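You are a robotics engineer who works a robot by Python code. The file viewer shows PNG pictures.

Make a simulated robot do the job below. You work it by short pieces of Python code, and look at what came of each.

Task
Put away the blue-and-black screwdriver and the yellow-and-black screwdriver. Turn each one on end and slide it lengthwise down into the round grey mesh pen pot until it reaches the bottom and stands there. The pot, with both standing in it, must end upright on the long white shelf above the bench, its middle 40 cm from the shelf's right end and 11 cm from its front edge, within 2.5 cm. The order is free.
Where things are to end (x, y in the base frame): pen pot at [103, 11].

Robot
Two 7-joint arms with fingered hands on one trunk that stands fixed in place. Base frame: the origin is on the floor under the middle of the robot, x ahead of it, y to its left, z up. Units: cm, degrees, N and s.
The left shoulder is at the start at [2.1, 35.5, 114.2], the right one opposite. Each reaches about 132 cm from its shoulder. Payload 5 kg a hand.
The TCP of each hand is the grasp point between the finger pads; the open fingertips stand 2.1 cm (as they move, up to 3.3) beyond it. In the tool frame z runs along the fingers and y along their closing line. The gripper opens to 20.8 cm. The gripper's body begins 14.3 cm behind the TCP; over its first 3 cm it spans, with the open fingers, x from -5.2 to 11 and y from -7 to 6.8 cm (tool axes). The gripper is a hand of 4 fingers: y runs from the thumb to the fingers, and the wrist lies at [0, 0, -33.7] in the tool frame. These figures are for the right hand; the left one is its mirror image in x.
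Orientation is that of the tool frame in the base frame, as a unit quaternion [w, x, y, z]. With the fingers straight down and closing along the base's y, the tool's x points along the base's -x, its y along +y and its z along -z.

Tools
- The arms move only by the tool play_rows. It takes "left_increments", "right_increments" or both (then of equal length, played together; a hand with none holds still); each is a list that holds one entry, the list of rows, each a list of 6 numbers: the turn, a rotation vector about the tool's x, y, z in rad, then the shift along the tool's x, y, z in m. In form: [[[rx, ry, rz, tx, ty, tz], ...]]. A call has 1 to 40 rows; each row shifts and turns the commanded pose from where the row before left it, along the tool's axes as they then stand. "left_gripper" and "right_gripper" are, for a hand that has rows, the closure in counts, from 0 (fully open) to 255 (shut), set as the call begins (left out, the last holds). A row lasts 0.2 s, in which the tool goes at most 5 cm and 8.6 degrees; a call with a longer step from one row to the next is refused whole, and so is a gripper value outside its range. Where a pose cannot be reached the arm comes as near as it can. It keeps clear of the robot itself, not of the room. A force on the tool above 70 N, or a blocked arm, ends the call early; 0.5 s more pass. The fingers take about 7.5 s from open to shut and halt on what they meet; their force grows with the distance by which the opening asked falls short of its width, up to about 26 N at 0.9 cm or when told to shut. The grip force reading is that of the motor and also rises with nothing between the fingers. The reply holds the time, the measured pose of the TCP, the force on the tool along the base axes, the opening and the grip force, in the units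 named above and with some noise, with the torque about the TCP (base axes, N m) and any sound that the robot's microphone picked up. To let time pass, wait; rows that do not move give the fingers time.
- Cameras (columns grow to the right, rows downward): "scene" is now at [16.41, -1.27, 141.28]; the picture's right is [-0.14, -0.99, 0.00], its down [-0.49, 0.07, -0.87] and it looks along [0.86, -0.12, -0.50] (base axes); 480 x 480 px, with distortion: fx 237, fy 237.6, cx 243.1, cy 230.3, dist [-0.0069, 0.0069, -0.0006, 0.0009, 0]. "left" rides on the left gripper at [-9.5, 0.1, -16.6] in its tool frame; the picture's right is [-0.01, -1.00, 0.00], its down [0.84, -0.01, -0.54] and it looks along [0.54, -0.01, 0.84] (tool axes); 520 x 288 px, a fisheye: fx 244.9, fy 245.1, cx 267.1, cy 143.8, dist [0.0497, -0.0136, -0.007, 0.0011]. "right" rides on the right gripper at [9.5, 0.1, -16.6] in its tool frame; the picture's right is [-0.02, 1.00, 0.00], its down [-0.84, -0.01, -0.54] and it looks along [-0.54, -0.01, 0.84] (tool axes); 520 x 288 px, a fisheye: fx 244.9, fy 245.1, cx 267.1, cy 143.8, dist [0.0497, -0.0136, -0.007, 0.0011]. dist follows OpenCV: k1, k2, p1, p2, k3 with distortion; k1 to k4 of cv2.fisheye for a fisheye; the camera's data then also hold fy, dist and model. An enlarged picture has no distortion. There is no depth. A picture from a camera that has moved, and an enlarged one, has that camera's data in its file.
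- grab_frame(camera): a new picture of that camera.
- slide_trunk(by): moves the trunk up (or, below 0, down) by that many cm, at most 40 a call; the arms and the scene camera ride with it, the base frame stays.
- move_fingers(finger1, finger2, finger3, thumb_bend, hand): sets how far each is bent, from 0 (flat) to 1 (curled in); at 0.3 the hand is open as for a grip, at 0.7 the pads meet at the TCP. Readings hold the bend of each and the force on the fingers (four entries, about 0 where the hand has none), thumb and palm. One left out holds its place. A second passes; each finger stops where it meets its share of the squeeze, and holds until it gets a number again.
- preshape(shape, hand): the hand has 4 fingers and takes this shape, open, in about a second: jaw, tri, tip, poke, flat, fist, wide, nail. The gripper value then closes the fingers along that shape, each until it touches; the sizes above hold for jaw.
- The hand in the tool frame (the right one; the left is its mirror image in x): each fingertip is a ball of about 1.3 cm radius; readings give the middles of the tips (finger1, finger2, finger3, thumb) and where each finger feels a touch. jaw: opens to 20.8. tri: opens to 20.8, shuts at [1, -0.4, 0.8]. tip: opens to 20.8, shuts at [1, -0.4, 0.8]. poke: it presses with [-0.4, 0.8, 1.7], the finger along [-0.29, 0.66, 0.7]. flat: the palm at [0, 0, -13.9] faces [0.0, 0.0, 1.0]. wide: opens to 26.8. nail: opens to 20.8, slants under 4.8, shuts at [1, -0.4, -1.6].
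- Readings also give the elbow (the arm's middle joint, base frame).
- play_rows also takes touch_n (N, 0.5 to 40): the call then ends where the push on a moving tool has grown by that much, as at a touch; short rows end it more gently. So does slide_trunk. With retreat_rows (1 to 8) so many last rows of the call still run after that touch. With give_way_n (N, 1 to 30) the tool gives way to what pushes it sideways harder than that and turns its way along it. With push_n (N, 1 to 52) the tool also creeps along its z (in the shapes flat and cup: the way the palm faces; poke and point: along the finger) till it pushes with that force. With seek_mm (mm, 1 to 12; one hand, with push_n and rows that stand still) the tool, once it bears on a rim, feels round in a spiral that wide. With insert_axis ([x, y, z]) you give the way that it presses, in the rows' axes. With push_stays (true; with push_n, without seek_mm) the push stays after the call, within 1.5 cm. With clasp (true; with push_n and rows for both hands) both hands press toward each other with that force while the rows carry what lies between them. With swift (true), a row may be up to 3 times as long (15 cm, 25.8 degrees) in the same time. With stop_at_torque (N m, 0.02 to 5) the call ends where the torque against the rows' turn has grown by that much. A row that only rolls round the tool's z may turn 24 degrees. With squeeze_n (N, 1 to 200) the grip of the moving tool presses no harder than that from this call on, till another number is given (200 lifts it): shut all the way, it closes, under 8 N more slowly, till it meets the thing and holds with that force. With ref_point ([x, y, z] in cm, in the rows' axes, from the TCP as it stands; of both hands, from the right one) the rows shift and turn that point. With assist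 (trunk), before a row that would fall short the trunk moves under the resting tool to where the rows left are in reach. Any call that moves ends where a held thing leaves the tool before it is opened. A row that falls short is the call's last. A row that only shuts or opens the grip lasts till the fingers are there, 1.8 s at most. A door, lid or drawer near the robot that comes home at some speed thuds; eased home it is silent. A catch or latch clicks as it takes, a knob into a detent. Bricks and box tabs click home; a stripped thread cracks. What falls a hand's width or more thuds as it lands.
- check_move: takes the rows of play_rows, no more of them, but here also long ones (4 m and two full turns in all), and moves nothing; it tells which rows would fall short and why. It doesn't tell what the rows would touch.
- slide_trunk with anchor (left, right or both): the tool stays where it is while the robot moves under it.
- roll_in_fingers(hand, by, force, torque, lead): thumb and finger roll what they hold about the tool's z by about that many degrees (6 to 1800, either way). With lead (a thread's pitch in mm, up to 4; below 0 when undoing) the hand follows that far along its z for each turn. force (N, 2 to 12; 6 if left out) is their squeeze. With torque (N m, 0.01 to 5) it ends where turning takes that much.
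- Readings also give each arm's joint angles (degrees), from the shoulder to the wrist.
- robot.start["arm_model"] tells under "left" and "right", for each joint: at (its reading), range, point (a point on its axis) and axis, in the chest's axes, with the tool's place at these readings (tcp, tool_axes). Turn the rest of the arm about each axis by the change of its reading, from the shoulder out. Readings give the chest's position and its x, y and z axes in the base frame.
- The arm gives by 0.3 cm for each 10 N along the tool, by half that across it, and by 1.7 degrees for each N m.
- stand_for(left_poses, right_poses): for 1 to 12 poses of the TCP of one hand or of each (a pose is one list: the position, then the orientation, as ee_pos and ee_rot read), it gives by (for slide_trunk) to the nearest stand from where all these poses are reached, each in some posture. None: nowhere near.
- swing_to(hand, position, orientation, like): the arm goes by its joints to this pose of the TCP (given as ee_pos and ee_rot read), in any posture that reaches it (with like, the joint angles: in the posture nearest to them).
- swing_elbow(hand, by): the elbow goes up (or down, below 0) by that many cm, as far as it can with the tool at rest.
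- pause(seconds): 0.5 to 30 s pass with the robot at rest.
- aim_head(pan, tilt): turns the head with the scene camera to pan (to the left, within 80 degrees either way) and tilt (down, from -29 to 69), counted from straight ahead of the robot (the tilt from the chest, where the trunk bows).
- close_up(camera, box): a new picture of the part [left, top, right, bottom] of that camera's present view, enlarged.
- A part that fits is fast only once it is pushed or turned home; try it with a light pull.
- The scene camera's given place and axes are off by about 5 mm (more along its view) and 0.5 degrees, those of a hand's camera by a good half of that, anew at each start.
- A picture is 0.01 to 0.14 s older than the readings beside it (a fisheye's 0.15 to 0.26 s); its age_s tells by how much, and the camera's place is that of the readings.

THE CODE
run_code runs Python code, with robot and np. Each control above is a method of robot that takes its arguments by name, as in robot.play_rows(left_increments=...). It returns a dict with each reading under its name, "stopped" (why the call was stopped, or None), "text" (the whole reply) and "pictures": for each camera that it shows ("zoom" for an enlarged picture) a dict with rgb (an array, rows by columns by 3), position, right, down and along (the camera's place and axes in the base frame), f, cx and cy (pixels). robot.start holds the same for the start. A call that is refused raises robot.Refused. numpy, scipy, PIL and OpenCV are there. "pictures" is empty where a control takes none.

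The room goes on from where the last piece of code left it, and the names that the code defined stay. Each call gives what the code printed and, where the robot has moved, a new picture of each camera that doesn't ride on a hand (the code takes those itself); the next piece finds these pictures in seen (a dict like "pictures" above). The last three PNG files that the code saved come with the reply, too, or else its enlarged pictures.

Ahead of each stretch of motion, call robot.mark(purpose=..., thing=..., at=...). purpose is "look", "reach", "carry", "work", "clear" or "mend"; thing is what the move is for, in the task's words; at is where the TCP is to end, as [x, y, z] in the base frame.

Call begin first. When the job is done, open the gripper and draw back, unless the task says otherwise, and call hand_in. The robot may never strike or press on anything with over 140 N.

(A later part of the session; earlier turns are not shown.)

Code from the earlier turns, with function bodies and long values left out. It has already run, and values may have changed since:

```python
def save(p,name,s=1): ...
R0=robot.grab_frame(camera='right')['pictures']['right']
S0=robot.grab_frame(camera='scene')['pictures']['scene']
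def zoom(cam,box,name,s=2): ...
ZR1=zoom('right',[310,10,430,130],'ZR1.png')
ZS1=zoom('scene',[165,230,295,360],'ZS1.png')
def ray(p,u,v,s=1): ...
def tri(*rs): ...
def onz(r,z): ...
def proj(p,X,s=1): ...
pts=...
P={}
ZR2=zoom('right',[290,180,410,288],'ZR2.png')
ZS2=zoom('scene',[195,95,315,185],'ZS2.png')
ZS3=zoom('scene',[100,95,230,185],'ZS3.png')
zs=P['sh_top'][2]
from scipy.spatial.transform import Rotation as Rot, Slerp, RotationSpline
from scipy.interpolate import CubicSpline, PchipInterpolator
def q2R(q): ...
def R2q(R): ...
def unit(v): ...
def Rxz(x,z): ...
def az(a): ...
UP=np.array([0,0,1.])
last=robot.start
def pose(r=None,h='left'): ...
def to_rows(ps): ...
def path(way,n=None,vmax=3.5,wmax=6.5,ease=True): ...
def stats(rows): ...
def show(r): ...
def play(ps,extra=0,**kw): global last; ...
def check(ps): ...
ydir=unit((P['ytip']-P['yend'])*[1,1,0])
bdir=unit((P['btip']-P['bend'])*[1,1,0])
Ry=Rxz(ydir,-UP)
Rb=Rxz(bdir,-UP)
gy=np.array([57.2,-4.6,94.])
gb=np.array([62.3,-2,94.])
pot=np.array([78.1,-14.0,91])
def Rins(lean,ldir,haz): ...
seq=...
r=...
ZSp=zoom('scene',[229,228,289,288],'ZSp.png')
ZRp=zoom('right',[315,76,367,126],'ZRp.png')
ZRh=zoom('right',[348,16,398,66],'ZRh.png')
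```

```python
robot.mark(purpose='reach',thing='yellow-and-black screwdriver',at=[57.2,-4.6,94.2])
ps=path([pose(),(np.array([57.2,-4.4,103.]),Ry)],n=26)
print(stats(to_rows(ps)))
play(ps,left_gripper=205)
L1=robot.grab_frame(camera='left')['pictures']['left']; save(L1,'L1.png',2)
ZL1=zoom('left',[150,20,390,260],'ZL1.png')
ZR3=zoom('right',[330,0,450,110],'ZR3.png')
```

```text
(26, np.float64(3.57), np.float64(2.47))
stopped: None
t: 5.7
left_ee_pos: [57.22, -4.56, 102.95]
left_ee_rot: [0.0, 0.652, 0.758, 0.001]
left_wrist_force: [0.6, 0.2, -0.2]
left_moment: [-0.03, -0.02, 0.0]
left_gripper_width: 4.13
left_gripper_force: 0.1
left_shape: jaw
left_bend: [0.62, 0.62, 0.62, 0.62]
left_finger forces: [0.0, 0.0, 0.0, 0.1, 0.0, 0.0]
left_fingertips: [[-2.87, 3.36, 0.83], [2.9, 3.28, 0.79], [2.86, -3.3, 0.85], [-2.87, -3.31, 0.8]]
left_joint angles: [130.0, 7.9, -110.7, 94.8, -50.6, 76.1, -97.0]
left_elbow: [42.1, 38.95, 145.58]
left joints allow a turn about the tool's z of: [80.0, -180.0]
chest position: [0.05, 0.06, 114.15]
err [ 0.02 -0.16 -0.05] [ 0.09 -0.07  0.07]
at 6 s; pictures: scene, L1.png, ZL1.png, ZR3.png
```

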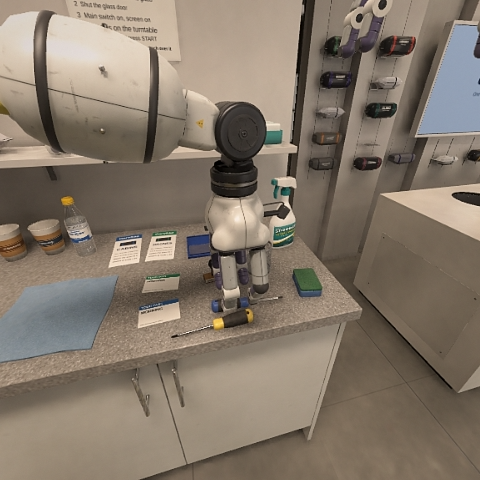

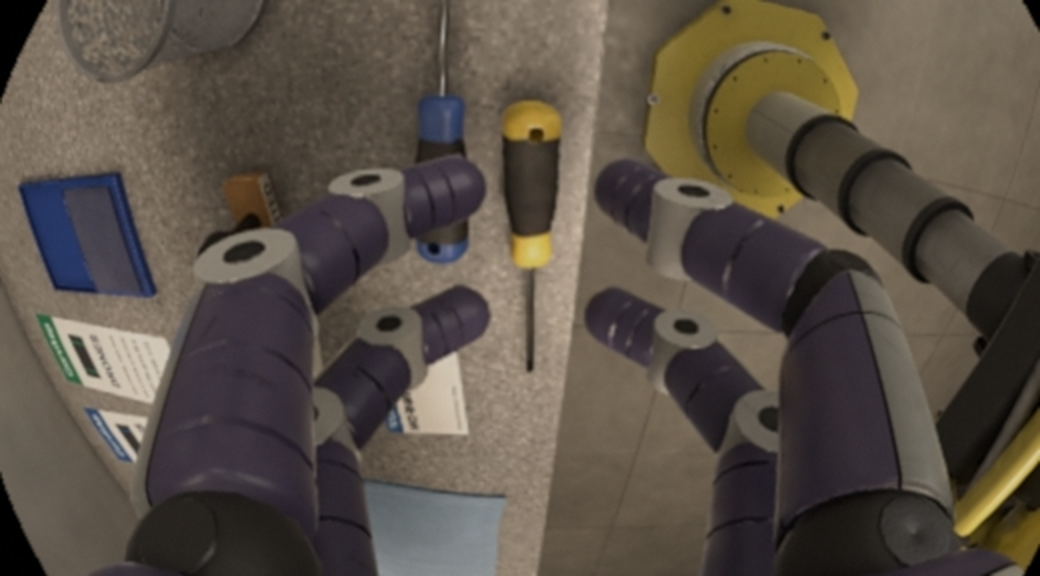

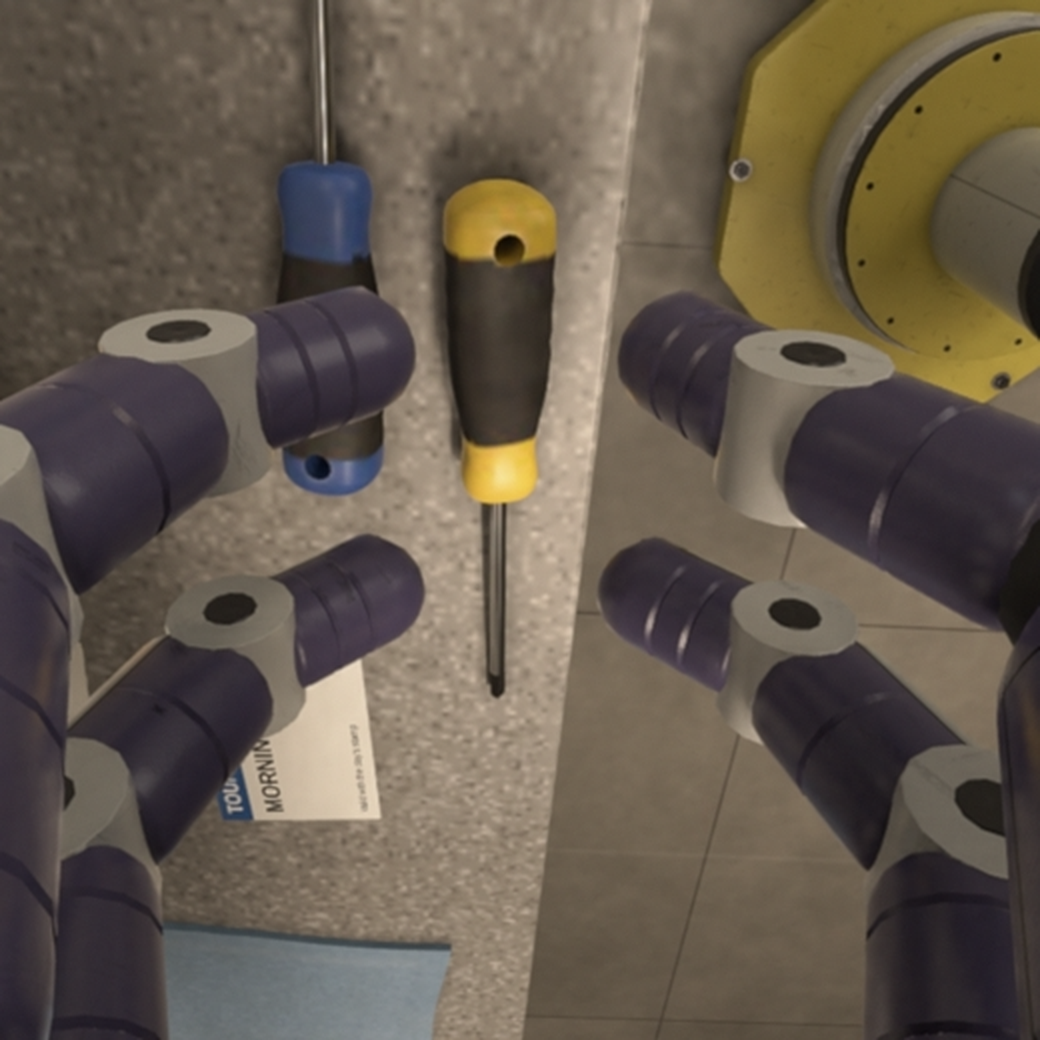

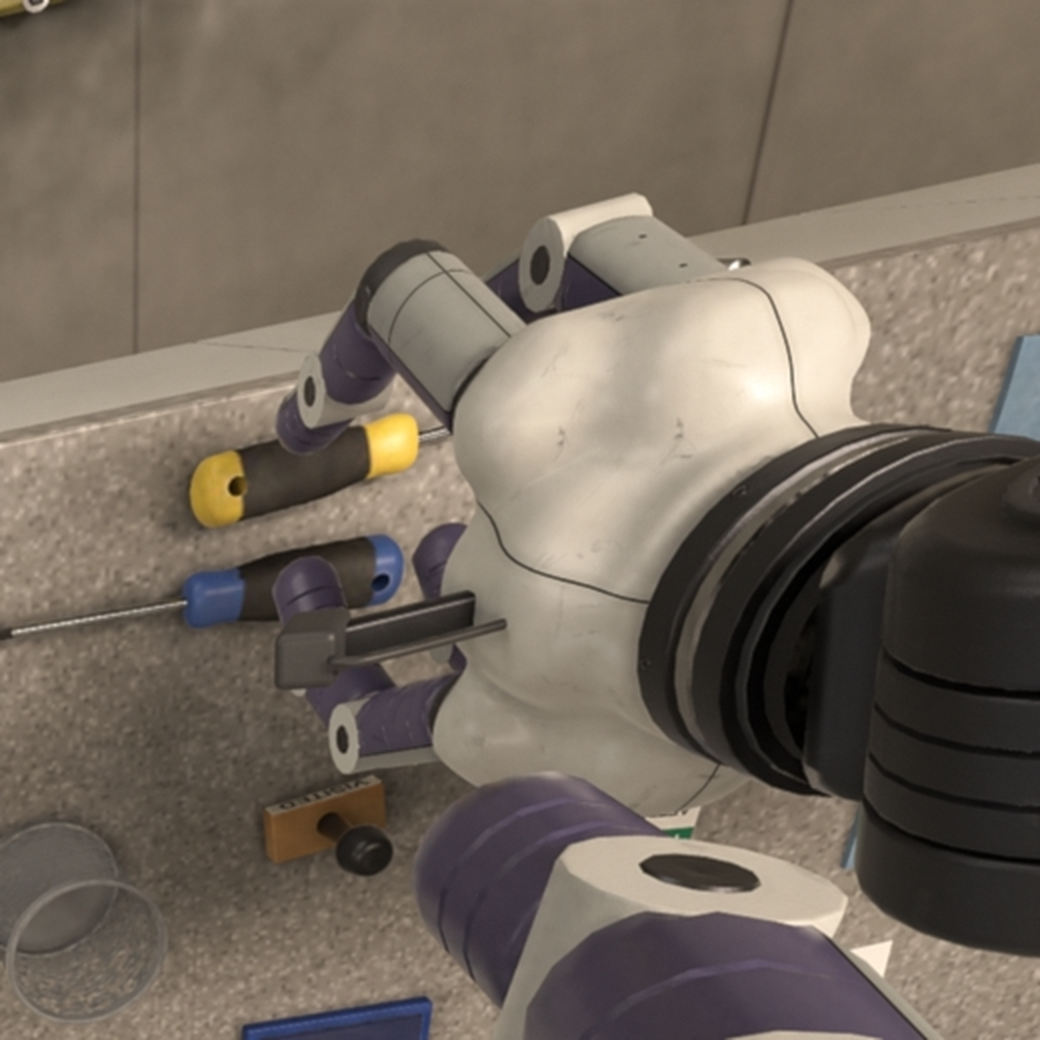

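```python
H1=last
ZS4=zoom('scene',[195,250,285,340],'ZS4.png')
ZL1b=zoom('left',[10,0,170,160],'ZL1b.png')
def tips(r=None):
    r=r or last; p,R=pose(r); return p+np.array(r['left_fingertips'])@R.T
T1=tips()
print(T1); print(proj(ZL1,T1,2)); print(proj(ZR3,T1,2)); print(proj(ZS4,T1,2))
print(ZR3['position'],ZR3['along'],ZS4['position'],ZS4['along'])
```

```text
[[ 60.97  -6.89 102.12]
 [ 60.03  -1.2  102.17]
 [ 53.53  -2.22 102.1 ]
 [ 54.38  -7.89 102.14]]
[[338.61 356.8 ]
 [362.76 591.04]
 [642.22 591.04]
 [670.11 361.48]]
[[294.83 588.94]
 [432.22 554.7 ]
 [443.16 384.83]
 [299.18 421.06]]
[[493.56 292.69]
 [248.71 341.74]
 [313.64 556.45]
 [581.29 496.61]]
[ 48.1  -34.62 165.43] [ 0.54 -0.04 -0.84] [ 16.44  -1.27 141.28] [ 0.86 -0.12 -0.5 ]
at 6 s; pictures: ZS4.png, ZL1b.png
```

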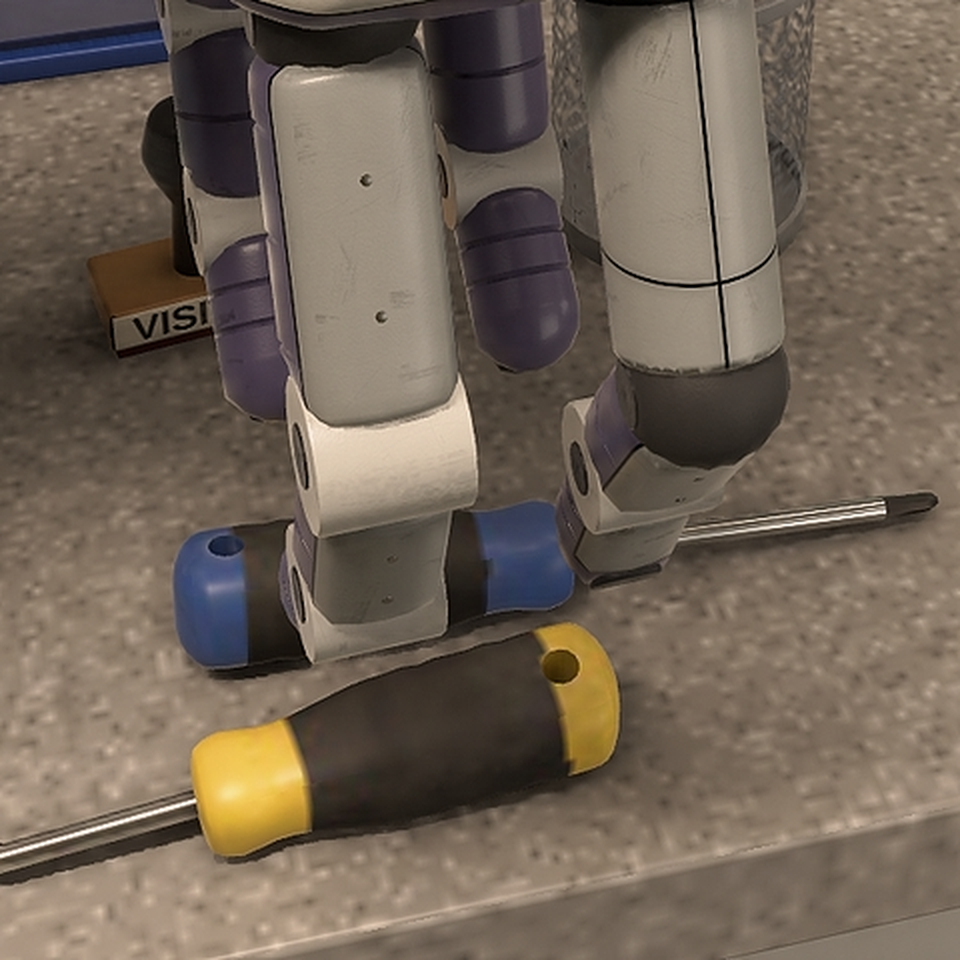

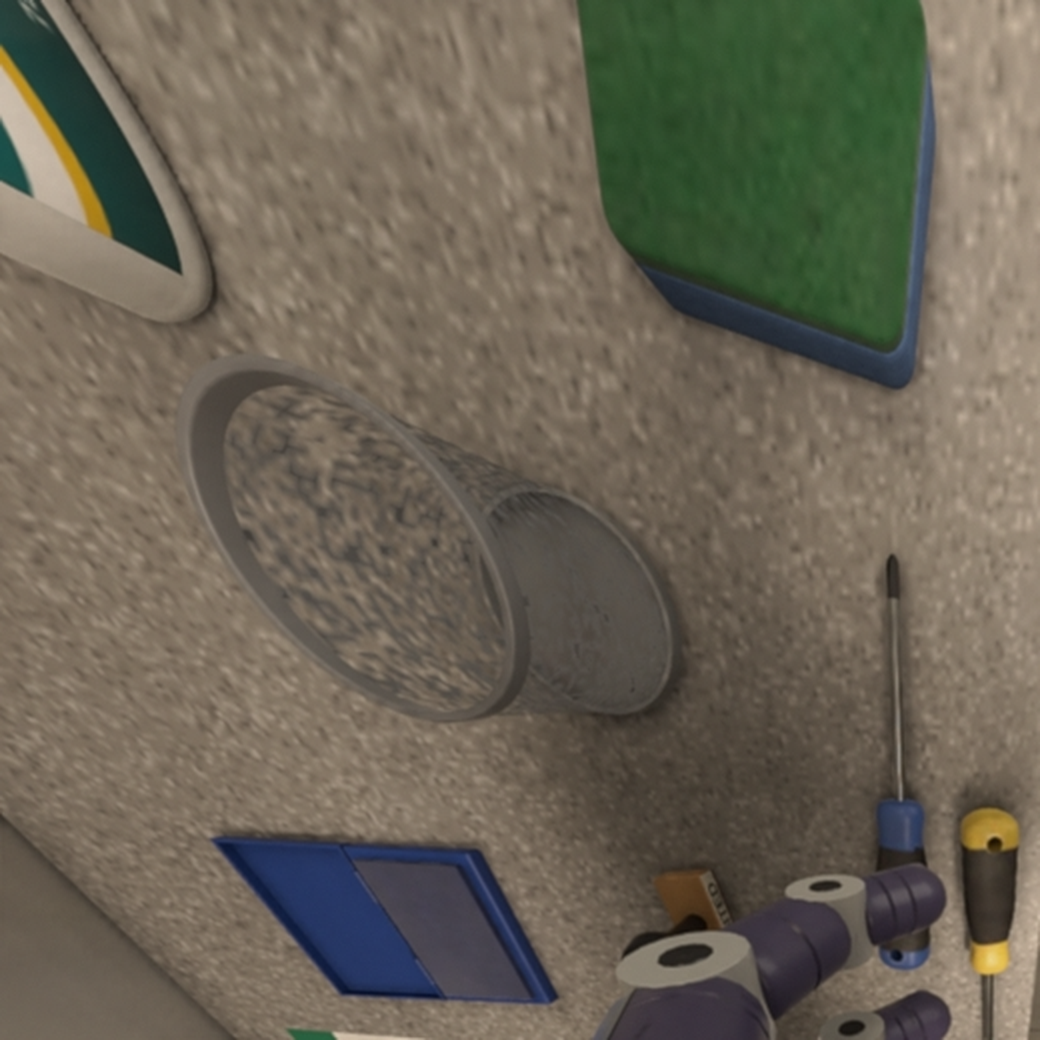

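```python
from scipy.optimize import least_squares
for p in (S0,ZS1,ZS2,ZS3,ZS4,ZSp): p['cam']=0
for p in (R0,ZR1,ZR2,ZR3,ZRp,ZRh): p['cam']=1
for p in (L1,ZL1,ZL1b): p['cam']=2
CAL=np.zeros((3,6))
def cor(p,C=None):
    c=(CAL if C is None else C)[p['cam']]
    M=np.stack([p['right'],p['down'],p['along']],1); q=dict(p)
    q['position']=p['position']+M@c[3:]; M=M@Rot.from_rotvec(np.radians(c[:3])).as_matrix()
    q['right'],q['down'],q['along']=M.T; return q
obs={k:[(ZR1,pts[k][0]),(ZS1,pts[k][1])] for k in ['ytip','yhole','btip','bhole','card1','card2','card3','pad','pad2','knob']}
obs['ytip'].append((ZL1,(497,696))); obs['yhole']+=[(ZL1,(509,250)),(ZS4,(561,666)),(ZRh,(317,438))]
obs['bhole']+=[(ZL1,(318,467)),(ZS4,(226,545)),(ZRh,(699,695))]; obs['btip']+=[(ZL1b,(891,555)),(ZS4,(938,499))]
obs['sh_top']=[(ZR2,(84,346)),(ZS2,(817,529))]; obs['sh_bot']=[(ZR2,(79,303)),(ZS2,(813,582))]
obs['card4']=[(ZR1,(1018,304)),(ZL1,(381,819))]
obs['pad'].append((ZL1b,(471,852))); obs['pad2'].append((ZL1b,(549,1003)))
obs['j1']=[(ZL1b,(684,955)),(ZR3,(343,738))]; obs['jt']=[(ZL1,(813,353)),(ZR3,(309,391))]; obs['j3']=[(ZL1,(795,613)),(ZS4,(297,600))]
known=[(ZL1,(350,353),0),(ZL1,(368,591),1),(ZL1,(655,595),2),(ZL1,(684,358),3),(ZR3,(307,590),0),(ZR3,(309,420),3),(ZS4,(526,317),0),(ZS4,(275,366),1)]
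keys=list(obs); X0=np.array([tri(*[ray(p,*uv,2) for p,uv in obs[k]])[0] for k in keys])
sig=np.array([[.5]*3+[.5,.5,.8],[.3]*3+[.3,.3,.4],[.3]*3+[.3,.3,.4]])
def res(x):
    C=x[:18].reshape(3,6);X=x[19:].reshape(-1,3);r=list((C/sig).ravel())
    for k,Xk in zip(keys,X):
        for p,uv in obs[k]:
            o,d=ray(cor(p,C),*uv,2); r+=list(np.cross(Xk-o,d)/0.08)
        if k.startswith('card'): r.append((Xk[2]-x[18])/0.03)
    for p,uv,i in known:
        o,d=ray(cor(p,C),*uv,2); r+=list(np.cross(T1[i]-o,d)/0.1)
    return np.array(r)
sol=least_squares(res,np.r_[np.zeros(18),91,X0.ravel()])
CAL=sol.x[:18].reshape(3,6); print(CAL,sol.x[18],sol.cost,len(sol.fun))
cov=np.linalg.inv(sol.jac.T@sol.jac); print('sd z',cov[18,18]**.5)
Q=dict(zip(keys,sol.x[19:].reshape(-1,3)))
p,R=pose()
for k in keys: print(k,Q[k],R.T@(Q[k]-p))
# pot rim fit
rim=[(ZSp,uv) for uv in [(277,268),(691,275),(480,162),(484,377)]]+[(ZRp,uv) for uv in [(326,665),(790,595),(600,422),(525,839),(400,803),(720,458)]]+[(ZL1b,uv) for uv in [(179,420),(245,354),(515,645),(445,721),(260,607)]]
def circ(x,ob): return [np.linalg.norm(onz(ray(cor(p),*uv,2),x[2])[:2]-x[:2])-x[3] for p,uv in ob]
s=least_squares(circ,[78,-14,100,4.1],args=(rim,)); print('rim',s.x,s.fun); RIM=s.x
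for z in (90.3,90.6,90.9,91.2): print(z,circ([RIM[0],RIM[1],z,0],[(ZSp,(470,776)),(ZSp,(470,531)),(ZL1b,(680,640)),(ZRp,(330,288))]))
```

```text
[[ 0.38 -1.21  0.18  0.81  0.12  0.51]
 [-0.3  -0.19 -0.05 -0.04 -0.45  0.21]
 [ 0.25  0.49  0.45 -0.48  0.23  0.09]] 90.83542478230846 124.23033537624185 175
sd z 0.19614125088427697
ytip [55.07 11.3  91.44] [15.99  0.23 11.53]
yhole [57.69 -7.43 94.11] [-2.92  0.02  8.84]
btip [ 64.28 -18.53  91.31] [-14.88   4.88  11.62]
bhole [62.56  0.26 94.05] [3.95 5.99 8.92]
card1 [68.22 11.17 90.84] [13.89 13.21 12.15]
card2 [61.01  9.85 90.84] [13.66  5.88 12.14]
card3 [72.04 11.67 90.83] [13.82 17.06 12.16]
pad [88.57 -1.08 91.12] [-1.26 31.5  11.87]
pad2 [87.47  9.72 91.26] [ 9.58 32.02 11.75]
knob [75.24  0.81 97.05] [ 2.61 18.61  5.93]
sh_top [ 97.69 -30.02 125.99] [-31.19  36.25 -23.03]
sh_bot [ 97.82 -30.02 123.85] [-31.22  36.37 -20.88]
card4 [59.2  20.24 90.83] [24.21  5.65 12.16]
j1 [ 65.18  -7.85 110.11] [-4.43  7.39 -7.15]
jt [ 53.08  -9.28 105.02] [-4.04 -4.8  -2.08]
j3 [ 50.97  -2.21 103.68] [ 3.26 -5.83 -0.74]
rim [ 78.6  -14.13 100.2    4.06] [ 0.    0.01 -0.19 -0.16  0.1   0.02  0.03 -0.    0.    0.02  0.03  0.01
 -0.03  0.09  0.05]
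90.3 [np.float64(3.676064780801942), np.float64(4.496474841104304), np.float64(3.9218854533102823), np.float64(3.8693371542605095)]
90.6 [np.float64(4.028086522592224), np.float64(4.0962332713727925), np.float64(4.080690964984856), np.float64(4.002376799692089)]
90.9 [np.float64(4.380108764472662), np.float64(3.696035458614081), np.float64(4.239550708091509), np.float64(4.135417268182262)]
91.2 [np.float64(4.732131394838423), np.float64(3.295897342178236), np.float64(4.398458806581825), np.float64(4.268458482771065)]
at 6 s; pictures: none, as the robot has not moved
```

```python
obs.pop('j3')
keys=list(obs); X0=np.array([tri(*[ray(p,*uv,2) for p,uv in obs[k]])[0] for k in keys])
sol=least_squares(res,np.r_[np.zeros(18),91,X0.ravel()])
CAL=sol.x[:18].reshape(3,6); print(CAL,sol.x[18],sol.cost,len(sol.fun)); ZB=sol.x[18]
Q=dict(zip(keys,sol.x[19:].reshape(-1,3)))
p,R=pose()
for k in keys: print(k,Q[k],R.T@(Q[k]-p))
s=least_squares(circ,[78,-14,100,4.1],args=(rim,)); print('rim',s.x,s.fun); RIM=s.x
for z in (90.3,90.6,90.9,91.2): print(z,np.array(circ([RIM[0],RIM[1],z,0],[(ZSp,(470,776)),(ZSp,(470,531)),(ZL1b,(680,640)),(ZRp,(330,288))])))
def tl(X): 
    p,R=pose(); return R.T@(X-p)
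c=cor(ZL1)
for n,v,u0,u1,h in [('y cap',215,443,557,1.7),('y',262,445,555,1.65),('y',330,447,552,1.6),('y',380,452,549,1.55),('y',440,464,538,1.4),('y',475,463,538,1.35),('b collar',190,278,372,1.35),('b neck',255,283,370,1.4),('b end',455,284,384,1.75)]:
    a,b=tl(onz(ray(c,u0,v,2),ZB+h)),tl(onz(ray(c,u1,v,2),ZB+h)); print(n,a,b,'mid',round((a+b)[1]/2,2),'w',round(a[1]-b[1],2))
print('end',tl(onz(ray(c,500,179,2),ZB+1.5)),'edge',tl(onz(ray(c,620,250,2),ZB)),tl(onz(ray(c,595,450,2),ZB)))
def ontoolx(r,x):
    p,R=pose(); o=R.T@(r[0]-p); d=R.T@r[1]; return o+d*(x-o[0])/d[0]
for uv,x in [((178,331),-4.3),((230,608),1.5),((795,613),1.5),((813,353),-4.3)]: print(ontoolx(ray(c,*uv,2),x))
c=cor(ZRh)
for a,b in [((245,358),(255,548)),((310,342),(330,528)),((400,321),(420,505)),((480,297),(500,482)),((560,281),(575,457)),((650,275),(668,418)),((755,243),(760,398))]:
    a,b=tl(onz(ray(c,*a,2),ZB+1.6)),tl(onz(ray(c,*b,2),ZB+1.6)); print(a,b)
print(tl(onz(ray(c,192,455,2),ZB+1.7)),tl(onz(ray(c,801,315,2),ZB+1.6)))
```

```text
[[ 0.26 -0.32  0.01 -0.32 -0.2   0.12]
 [-0.2  -0.13 -0.09 -0.09 -0.27  0.24]
 [-0.02  0.24  0.16 -0.3   0.02  0.06]] 90.92796758744083 13.522753218294312 169
ytip [55.07 11.42 91.41] [16.1   0.25 11.56]
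yhole [57.73 -7.38 94.08] [-2.88  0.06  8.87]
btip [ 64.27 -18.57  91.39] [-14.92   4.86  11.55]
bhole [62.6   0.32 94.05] [4.01 6.03 8.92]
card1 [68.21 11.19 90.93] [13.91 13.21 12.06]
card2 [61.01  9.92 90.93] [13.73  5.89 12.05]
card3 [72.02 11.66 90.93] [13.81 17.04 12.07]
pad [88.36 -1.22 91.43] [-1.37 31.27 11.57]
pad2 [87.26  9.55 91.57] [ 9.44 31.79 11.44]
knob [75.23  0.8  97.17] [ 2.6  18.6   5.81]
sh_top [ 97.25 -30.02 126.44] [-31.13  35.81 -23.47]
sh_bot [ 97.36 -30.03 124.3 ] [-31.16  35.92 -21.34]
card4 [59.16 20.23 90.93] [24.2   5.61 12.06]
j1 [ 65.44  -7.58 109.51] [-4.21  7.68 -6.56]
jt [ 53.11  -9.44 105.23] [-4.21 -4.79 -2.3 ]
rim [ 78.52 -14.17 100.37   4.05] [ 0.02  0.06 -0.1  -0.2   0.09  0.05 -0.01  0.04  0.03  0.01 -0.06 -0.01
  0.06  0.07 -0.04]
90.3 [3.49 4.72 3.83 3.74]
90.6 [3.85 4.32 3.99 3.87]
90.9 [4.2  3.92 4.15 4.  ]
91.2 [4.55 3.52 4.31 4.14]
y cap [-3.43  1.95 10.32] [-3.47 -1.3  10.32] mid 0.32 w 3.25
y [-2.08  1.93 10.37] [-2.12 -1.31 10.37] mid 0.31 w 3.23
y [ 0.    1.91 10.42] [-0.04 -1.31 10.42] mid 0.3 w 3.22
y [ 1.66  1.79 10.48] [ 1.62 -1.28 10.47] mid 0.25 w 3.08
y [ 3.84  1.44 10.63] [ 3.81 -1.01 10.63] mid 0.21 w 2.45
y [ 5.19  1.49 10.68] [ 5.16 -1.06 10.68] mid 0.22 w 2.55
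b collar [-3.98  6.65 10.68] [-4.01  3.98 10.67] mid 5.31 w 2.67
b neck [-2.16  6.71 10.63] [-2.19  4.15 10.63] mid 5.43 w 2.57
b end [ 4.28  7.38 10.29] [ 4.25  4.08 10.28] mid 5.73 w 3.3
end [-4.38  0.33 10.52] edge [-2.06 -3.41 12.01] [ 4.87 -3.1  12.02]
[-4.3   5.71 -1.84]
[ 1.5   5.73 -1.78]
[ 1.5  -5.69 -1.81]
[-4.3  -4.7  -2.54]
[-3.62 -1.27 10.42] [-3.46  1.97 10.42]
[-2.48 -1.26 10.42] [-2.11  1.94 10.42]
[-0.92 -1.24 10.42] [-0.51  1.92 10.42]
[ 0.47 -1.3  10.42] [ 0.91  1.86 10.43]
[ 1.84 -1.24 10.42] [ 2.22  1.75 10.43]
[ 3.4  -0.97 10.43] [ 3.84  1.47 10.43]
[ 5.18 -1.06 10.43] [ 5.44  1.51 10.43]
[-4.6   0.1  10.32] [ 6.06  0.3  10.43]
at 6 s; pictures: none, as the robot has not moved
```

```python
p,R=pose()
Rg=R@Rot.from_rotvec([-np.radians(15),0,0]).as_matrix()
mid=p+R@np.array([-0.3,0.0,0]); mid[2]=90.87+2.25
pg=mid-0.8*Rg[:,2]
print(pg,Rg[:,2],[pg+Rg@np.array([0,s*3.1,0.8]) for s in(1,-1)])
robot.mark(purpose='reach',thing='yellow-and-black screwdriver',at=list(map(float,pg)))
ps=path([(p,R),(pg-2.5*Rg[:,2],Rg)],n=9,ease=False)+path([(pg-2.5*Rg[:,2],Rg),(pg,Rg)],n=7,ease=False)[1:]
play(ps,left_gripper=211,touch_n=3)
def zl(name,box=[150,20,390,260]):
    z=zoom('left',box,name); z['cam']=2; return z
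def zs_(name,box):
    z=zoom('scene',box,name); z['cam']=0; return z
def zr(name,box):
    z=zoom('right',box,name); z['cam']=1; return z
A=zl('A.png'); B=zs_('B.png',[190,270,280,350])
```

```text
[57.06 -4.89 93.89] [ 0.26  0.04 -0.97] [array([60.22, -4.41, 93.93]), array([54.31, -5.3 , 92.31])]
stopped: stopped in row 16 (left hand): the force on the tool changed by as much as was asked; the commanded pose now lies on the row's line, as far along as the tool got
t: 10.5
left_ee_pos: [56.95, -4.89, 94.14]
left_ee_rot: [0.085, 0.647, 0.752, 0.097]
left_wrist_force: [0.0, 0.3, -0.1]
left_moment: [-0.04, -0.02, -0.04]
left_gripper_width: 3.66
left_gripper_force: 0.0
left_shape: jaw
left_bend: [0.63, 0.63, 0.63, 0.63]
left_finger forces: [0.0, 0.0, 0.1, 0.1, 0.6, 0.1]
left_fingertips: [[-2.95, 3.01, 0.72], [2.91, 3.13, 0.74], [2.9, -2.99, 0.81], [-2.89, -2.97, 0.83]]
left_touch: [-, -, -, [-3.08, -3.23, 2.27]]
left_joint angles: [133.9, 3.2, -117.7, 108.2, -66.4, 61.1, -80.6]
left_elbow: [40.33, 35.06, 148.12]
left joints allow a turn about the tool's z of: [90.0, -160.0]
chest position: [0.02, 0.06, 114.12]
stopped in row 16 (left hand): the force on the tool changed by as much as was asked; the commanded pose now lies on the row's line, as far along as the tool got
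err [-0.11 -0.    0.25] [-0.25  0.24 -0.03]
at 11 s; pictures: scene, A.png, B.png
```

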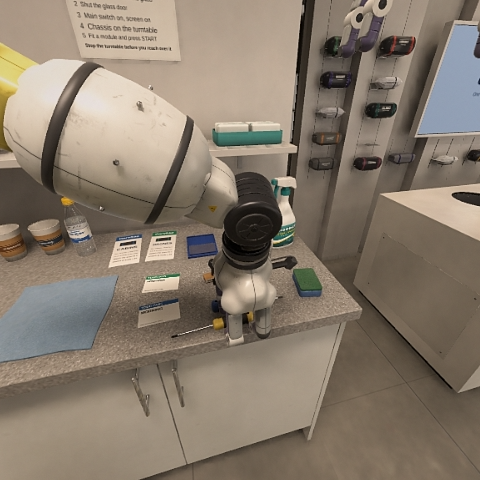

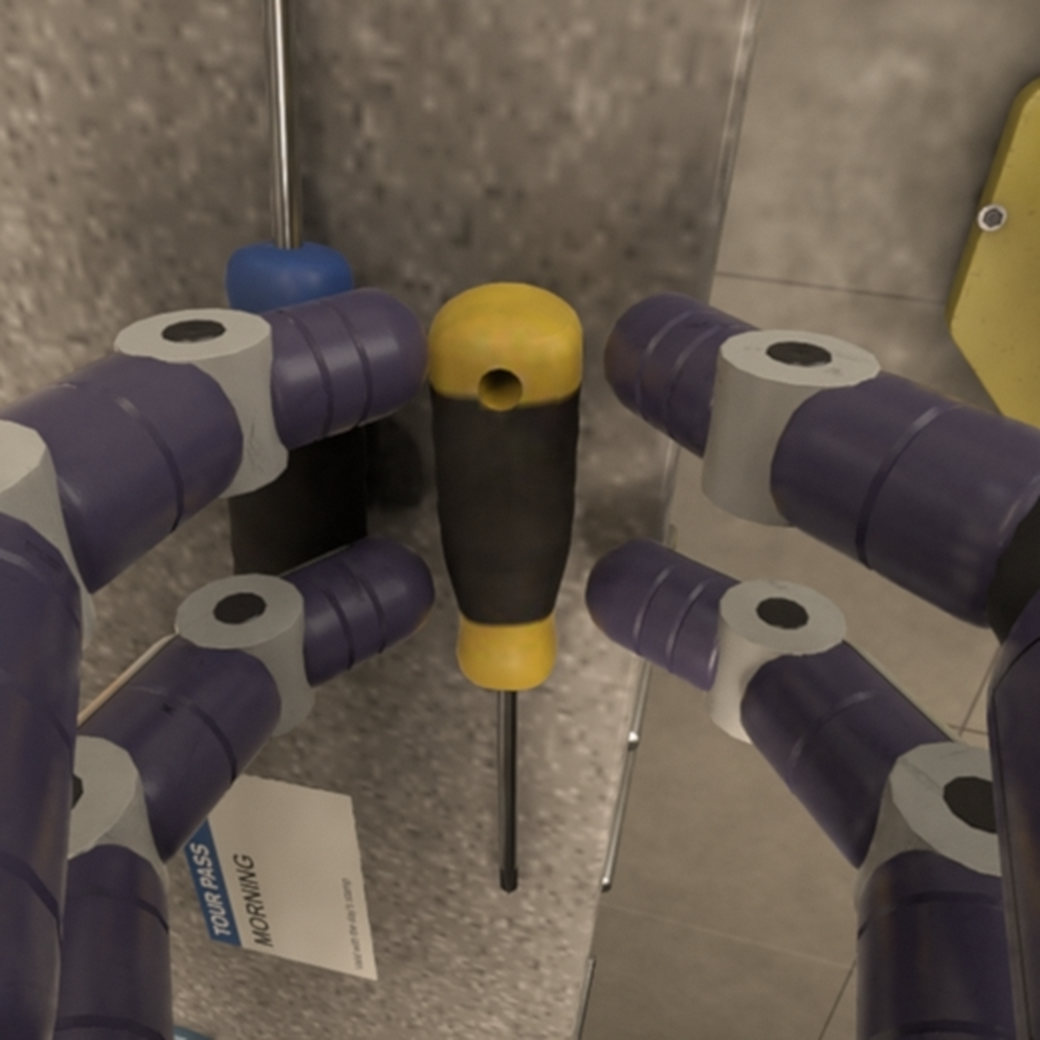

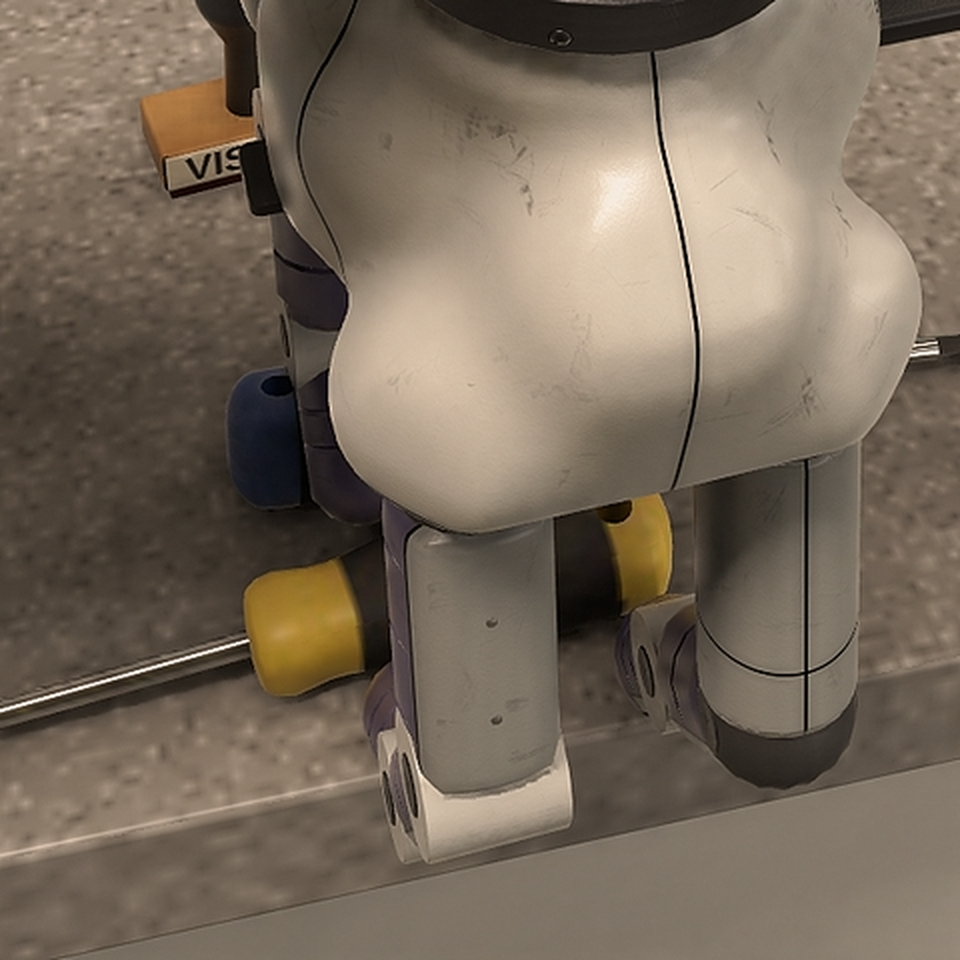

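```python
last=robot.play_rows(left_increments=[[[0.]*6]*5],left_gripper=255,squeeze_n=12); show(last)
A=zl('A.png')
```

```text
stopped: None
t: 12.5
left_ee_pos: [56.95, -4.87, 94.11]
left_ee_rot: [0.085, 0.646, 0.752, 0.097]
left_wrist_force: [0.2, 0.4, 0.0]
left_mean force: [-0.06, 0.15, 0.29]
left_moment: [-0.04, -0.01, 0.02]
left_gripper_width: 2.4
left_gripper_force: 12.0
left_shape: jaw
left_bend: [0.66, 0.66, 0.66, 0.65]
left_finger forces: [9.2, 7.7, 8.7, 0.0, 8.9, 0.1]
left_fingertips: [[-2.92, 2.23, 0.81], [2.94, 2.35, 0.78], [2.92, -2.25, 0.87], [-2.83, -2.17, 0.66]]
left_touch: [[-2.86, 1.24, 0.71], [2.8, 1.52, 1.27], [2.67, -1.3, 1.18], [-2.97, -1.11, 0.76]]
left_joint angles: [133.9, 3.1, -117.7, 108.2, -66.4, 61.1, -80.6]
left_elbow: [40.27, 35.29, 148.19]
left joints allow a turn about the tool's z of: [90.0, -160.0]
chest position: [0.03, 0.06, 114.12]
at 13 s; pictures: scene, A.png
```

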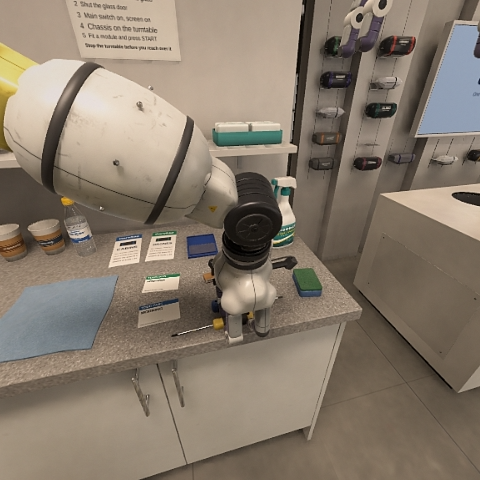

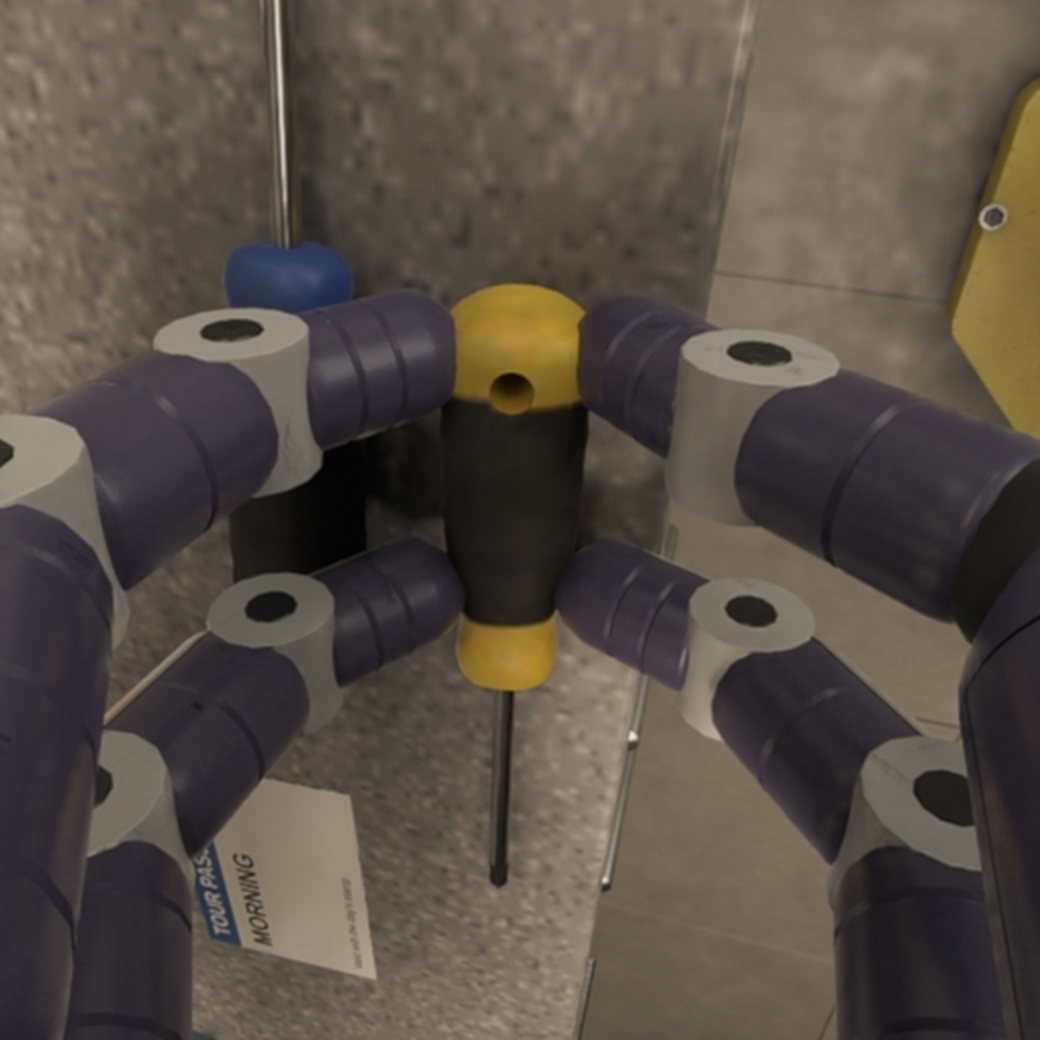

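```python
robot.mark(purpose='carry',thing='yellow-and-black screwdriver',at=[77,-15,120])
p,R=pose()
play(path([(p,R),(p+[0,0,5],R)],n=5))
A=zl('A.png'); B=zs_('B.png',[160,260,270,350]); C=zr('C.png',[340,0,440,90])
```

```text
stopped: None
t: 14.0
left_ee_pos: [57.01, -4.96, 99.02]
left_ee_rot: [0.085, 0.647, 0.752, 0.096]
left_wrist_force: [-0.3, 0.0, -1.6]
left_moment: [-0.06, 0.05, 0.01]
left_gripper_width: 2.4
left_gripper_force: 11.9
left_shape: jaw
left_bend: [0.66, 0.66, 0.66, 0.65]
left_finger forces: [9.3, 7.3, 8.6, 0.1, 9.0, 0.0]
left_fingertips: [[-2.92, 2.23, 0.81], [2.94, 2.35, 0.78], [2.92, -2.25, 0.87], [-2.83, -2.17, 0.66]]
left_touch: [[-2.88, 1.26, 0.68], [2.78, 1.46, 1.29], [2.71, -1.21, 1.11], [-2.95, -1.19, 0.81]]
left_joint angles: [136.2, 4.7, -115.1, 106.4, -62.9, 64.8, -83.7]
left_elbow: [38.78, 36.52, 149.61]
left joints allow a turn about the tool's z of: [90.0, -170.0]
chest position: [0.05, 0.07, 114.17]
err [ 0.06 -0.09 -0.09] [-0.08  0.09 -0.1 ]
at 14 s; pictures: scene, A.png, B.png, C.png
```

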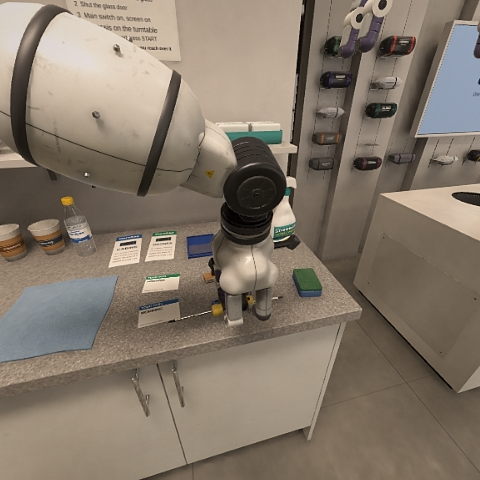

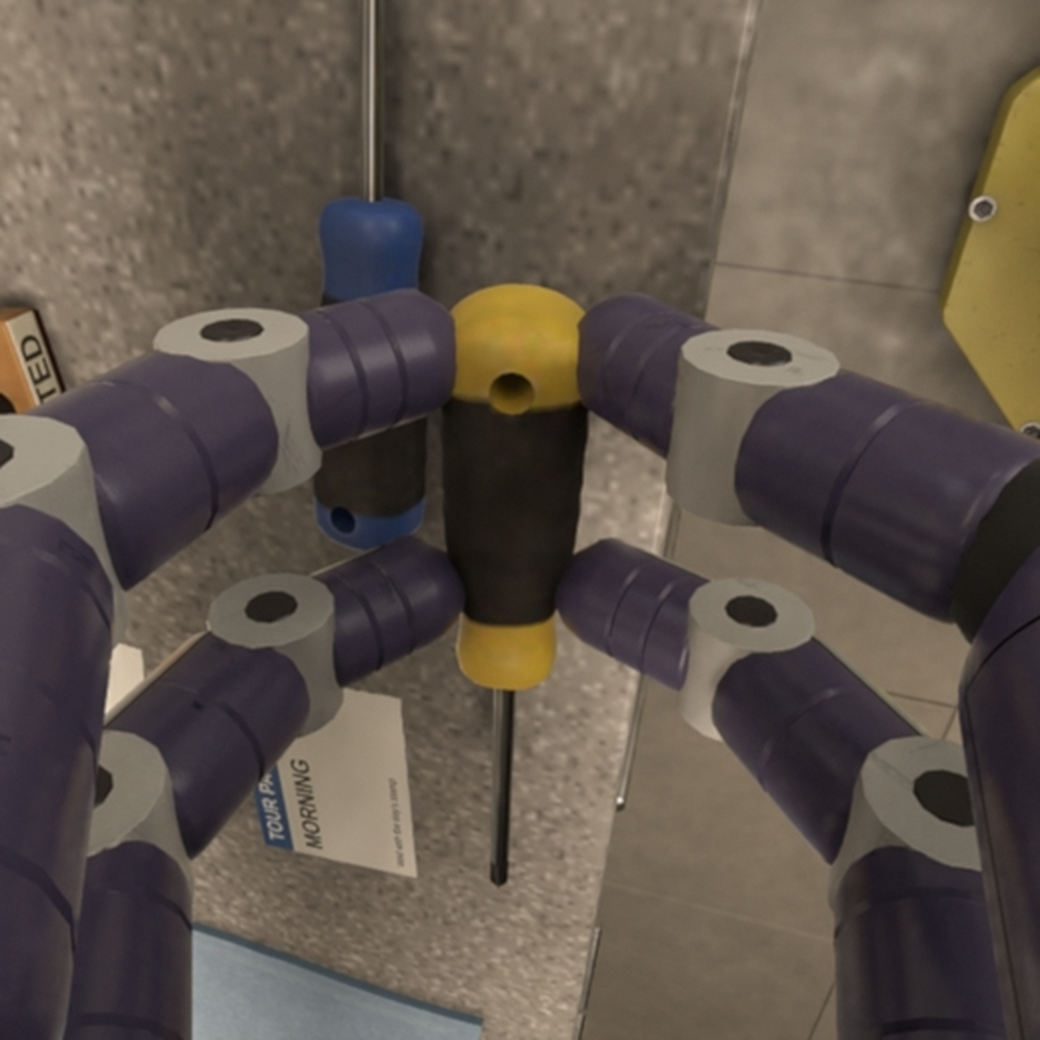

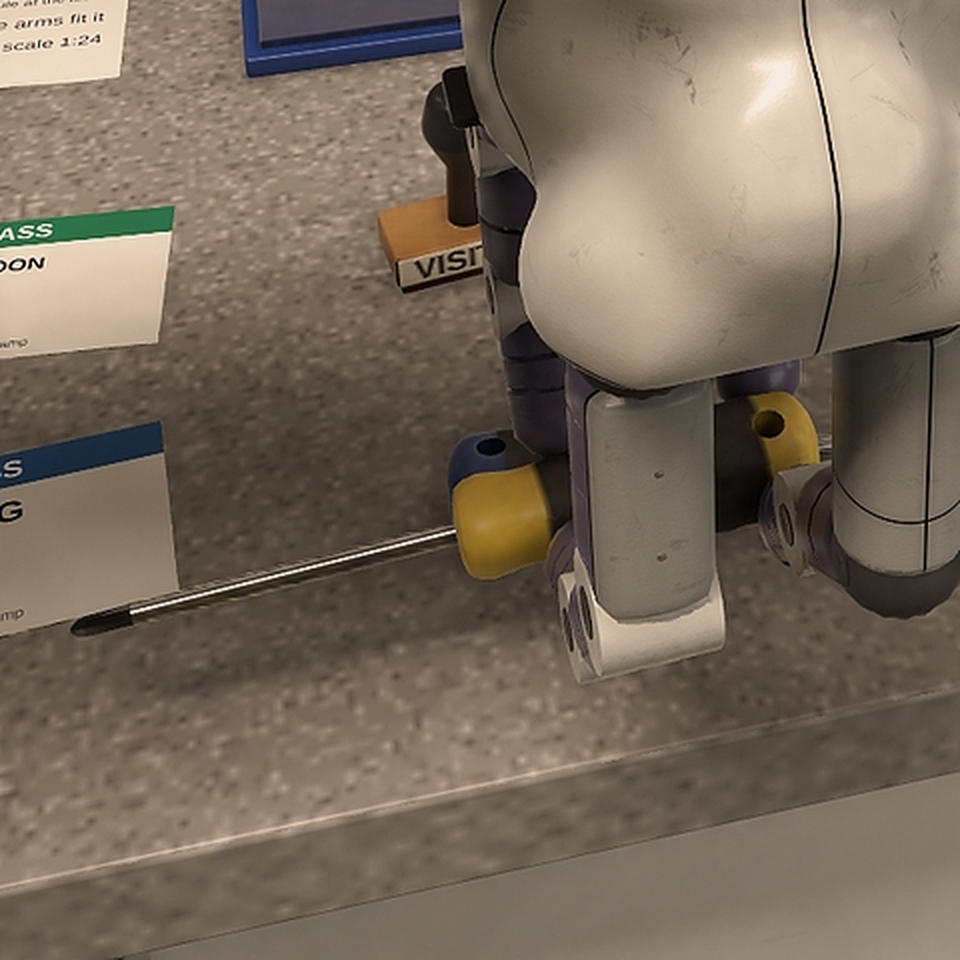

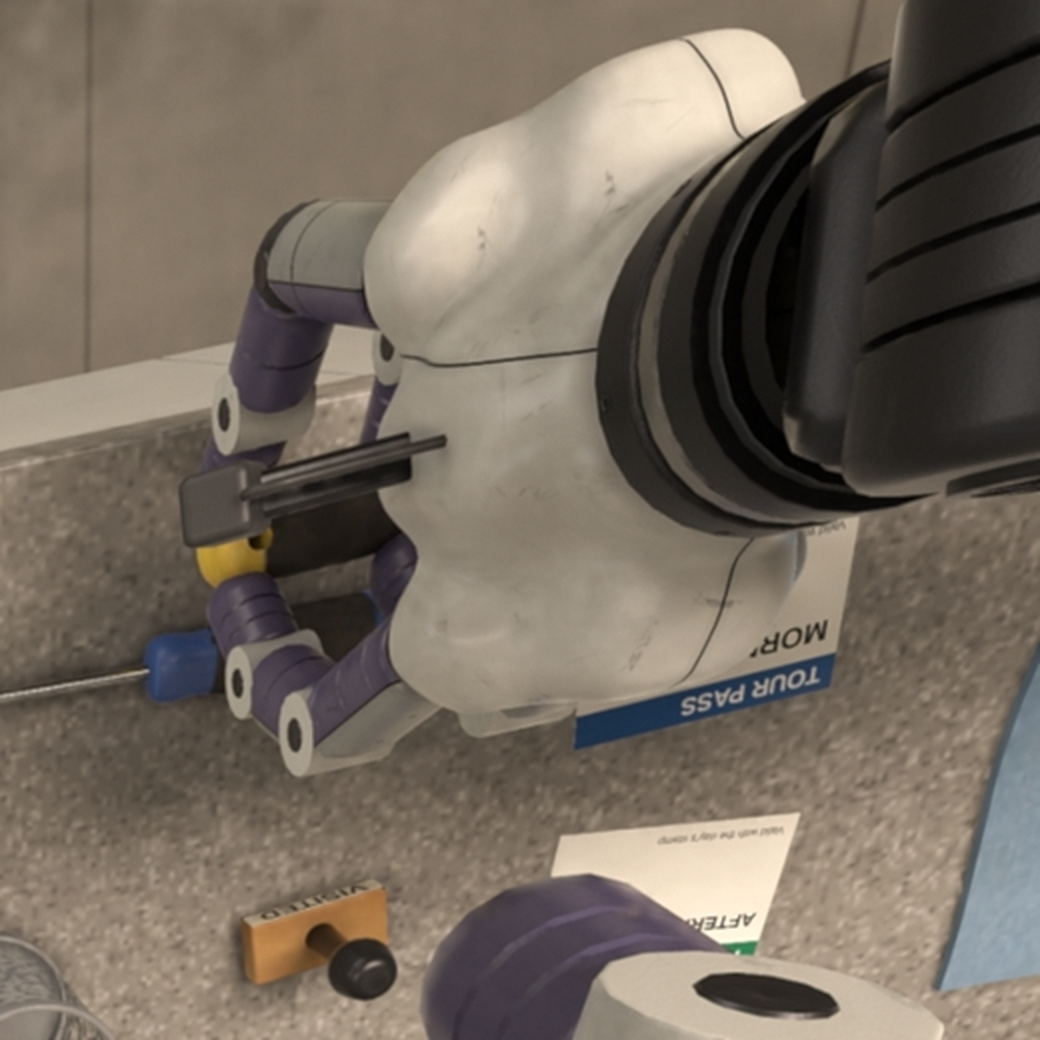

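```python
def T(*ob): return tri(*[ray(cor(p),*uv,2) for p,uv in ob])
X,e=T((A,(499,885)),(B,(71,629))); tipT=tl(X); print(X,e,tipT)
X,e=T((A,(512,393)),(B,(767,423))); holeT=tl(X); print(X,e,holeT,np.linalg.norm(holeT-tipT),np.linalg.norm(Q['ytip']-Q['yhole']))
def ontooly(r,y):
    p,R=pose(); o=R.T@(r[0]-p); d=R.T@r[1]; return o+d*(y-o[1])/d[1]
def ontoolz(r,y):
    p,R=pose(); o=R.T@(r[0]-p); d=R.T@r[1]; return o+d*(y-o[2])/d[2]
n0=ontoolz(ray(cor(A),505,688,2),1.7); print(n0,ontooly(ray(cor(B),456,535,2),n0[1]),ontoolz(ray(cor(A),514.5,420,2),1.5))
```

```text
[55.28 11.38 96.56] [0.0, 0.0] [16.42  0.09  2.5 ]
[57.28 -7.34 99.41] [0.01, 0.01] [-2.4   0.01 -0.39] 19.040923261175855 19.1698705819218
[7.03 0.01 1.7 ] [6.25 0.01 1.97] [-0.94 -0.09  1.5 ]
at 14 s; pictures: none, as the robot has not moved
```

```python
tipT=np.array([16.45,0.09,2.45]); axT=unit(tipT-np.array([-2.4,-0.1,1.35]))
POT=np.array([78.52,-14.17,91.05])
def sd_pose(tip,lean,ldir,haz):
    G=Rxz(axT,[0,0,1]); R=Rins(lean,ldir,haz)@G.T
    return np.array(tip)-R@tipT,R
def axis_up(lean,ldir): a=np.radians(lean); return UP*np.cos(a)+az(ldir)*np.sin(a)
LD=-97; HA=-20
tip_end=POT-az(LD)*3.1+[0,0,0.3]
pre=sd_pose(tip_end+axis_up(10,LD)*11,10,LD,HA)
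p,R=pose()
Rm=Slerp([0,1],Rot.from_matrix([R,pre[1]]))([0.4,0.8]).as_matrix()
ps=path([(p,R),(np.array([63,-8,112.]),Rm[0]),(np.array([72,-13.5,119.5]),Rm[1]),pre],n=24)
print(stats(to_rows(ps)),pre[0])
for a,b in ps[::2]: print(a,a+b@tipT,a-33.7*b[:,2])
check(ps);
```

```text
(24, np.float64(4.46), np.float64(1.92)) [ 76.94 -15.27 118.57]
[57.01 -4.96 99.02] [55.27 11.4  96.61] [ 48.52  -6.12 131.61]
[ 57.36  -5.11 100.21] [55.4  11.13 97.17] [ 48.03  -5.25 132.59]
[ 58.27  -5.52 102.91] [55.89 10.3  98.37] [ 46.91  -3.38 134.56]
[ 59.7   -6.23 106.35] [56.9   8.79 99.78] [ 45.48  -1.2  136.49]
[ 61.28  -7.07 109.41] [ 58.3    6.9  100.89] [ 44.21   0.47 137.47]
[ 63.01  -8.01 112.02] [ 60.08   4.69 101.68] [ 43.15   1.62 137.48]
[ 64.97  -9.21 114.51] [ 62.31   2.02 102.53] [ 42.46   2.   136.94]
[ 67.2  -10.7  116.92] [ 65.03  -1.1  103.52] [ 42.23   1.58 135.94]
[ 69.57 -12.21 118.76] [ 68.09  -4.35 104.17] [ 42.41   0.59 134.06]
[ 71.95 -13.48 119.5 ] [ 71.37  -7.44 104.01] [ 42.92  -0.72 130.9 ]
[ 74.36 -14.45 119.36] [ 74.84 -10.26 103.27] [ 43.81  -2.3  126.74]
[ 76.16 -15.05 118.9 ] [ 77.5  -12.2  102.57] [ 44.75  -3.68 123.36]
[ 76.94 -15.27 118.57] [ 78.67 -12.99 102.18] [ 45.23  -4.32 121.79]
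every row is in reach
left fingertips at the last pose, as now bent (base frame): [[78.4, -14.0, 121.9], [78.2, -12.8, 116.2], [76.6, -17.2, 115.4], [76.8, -18.1, 121.1]]
at 14 s; pictures: scene
```

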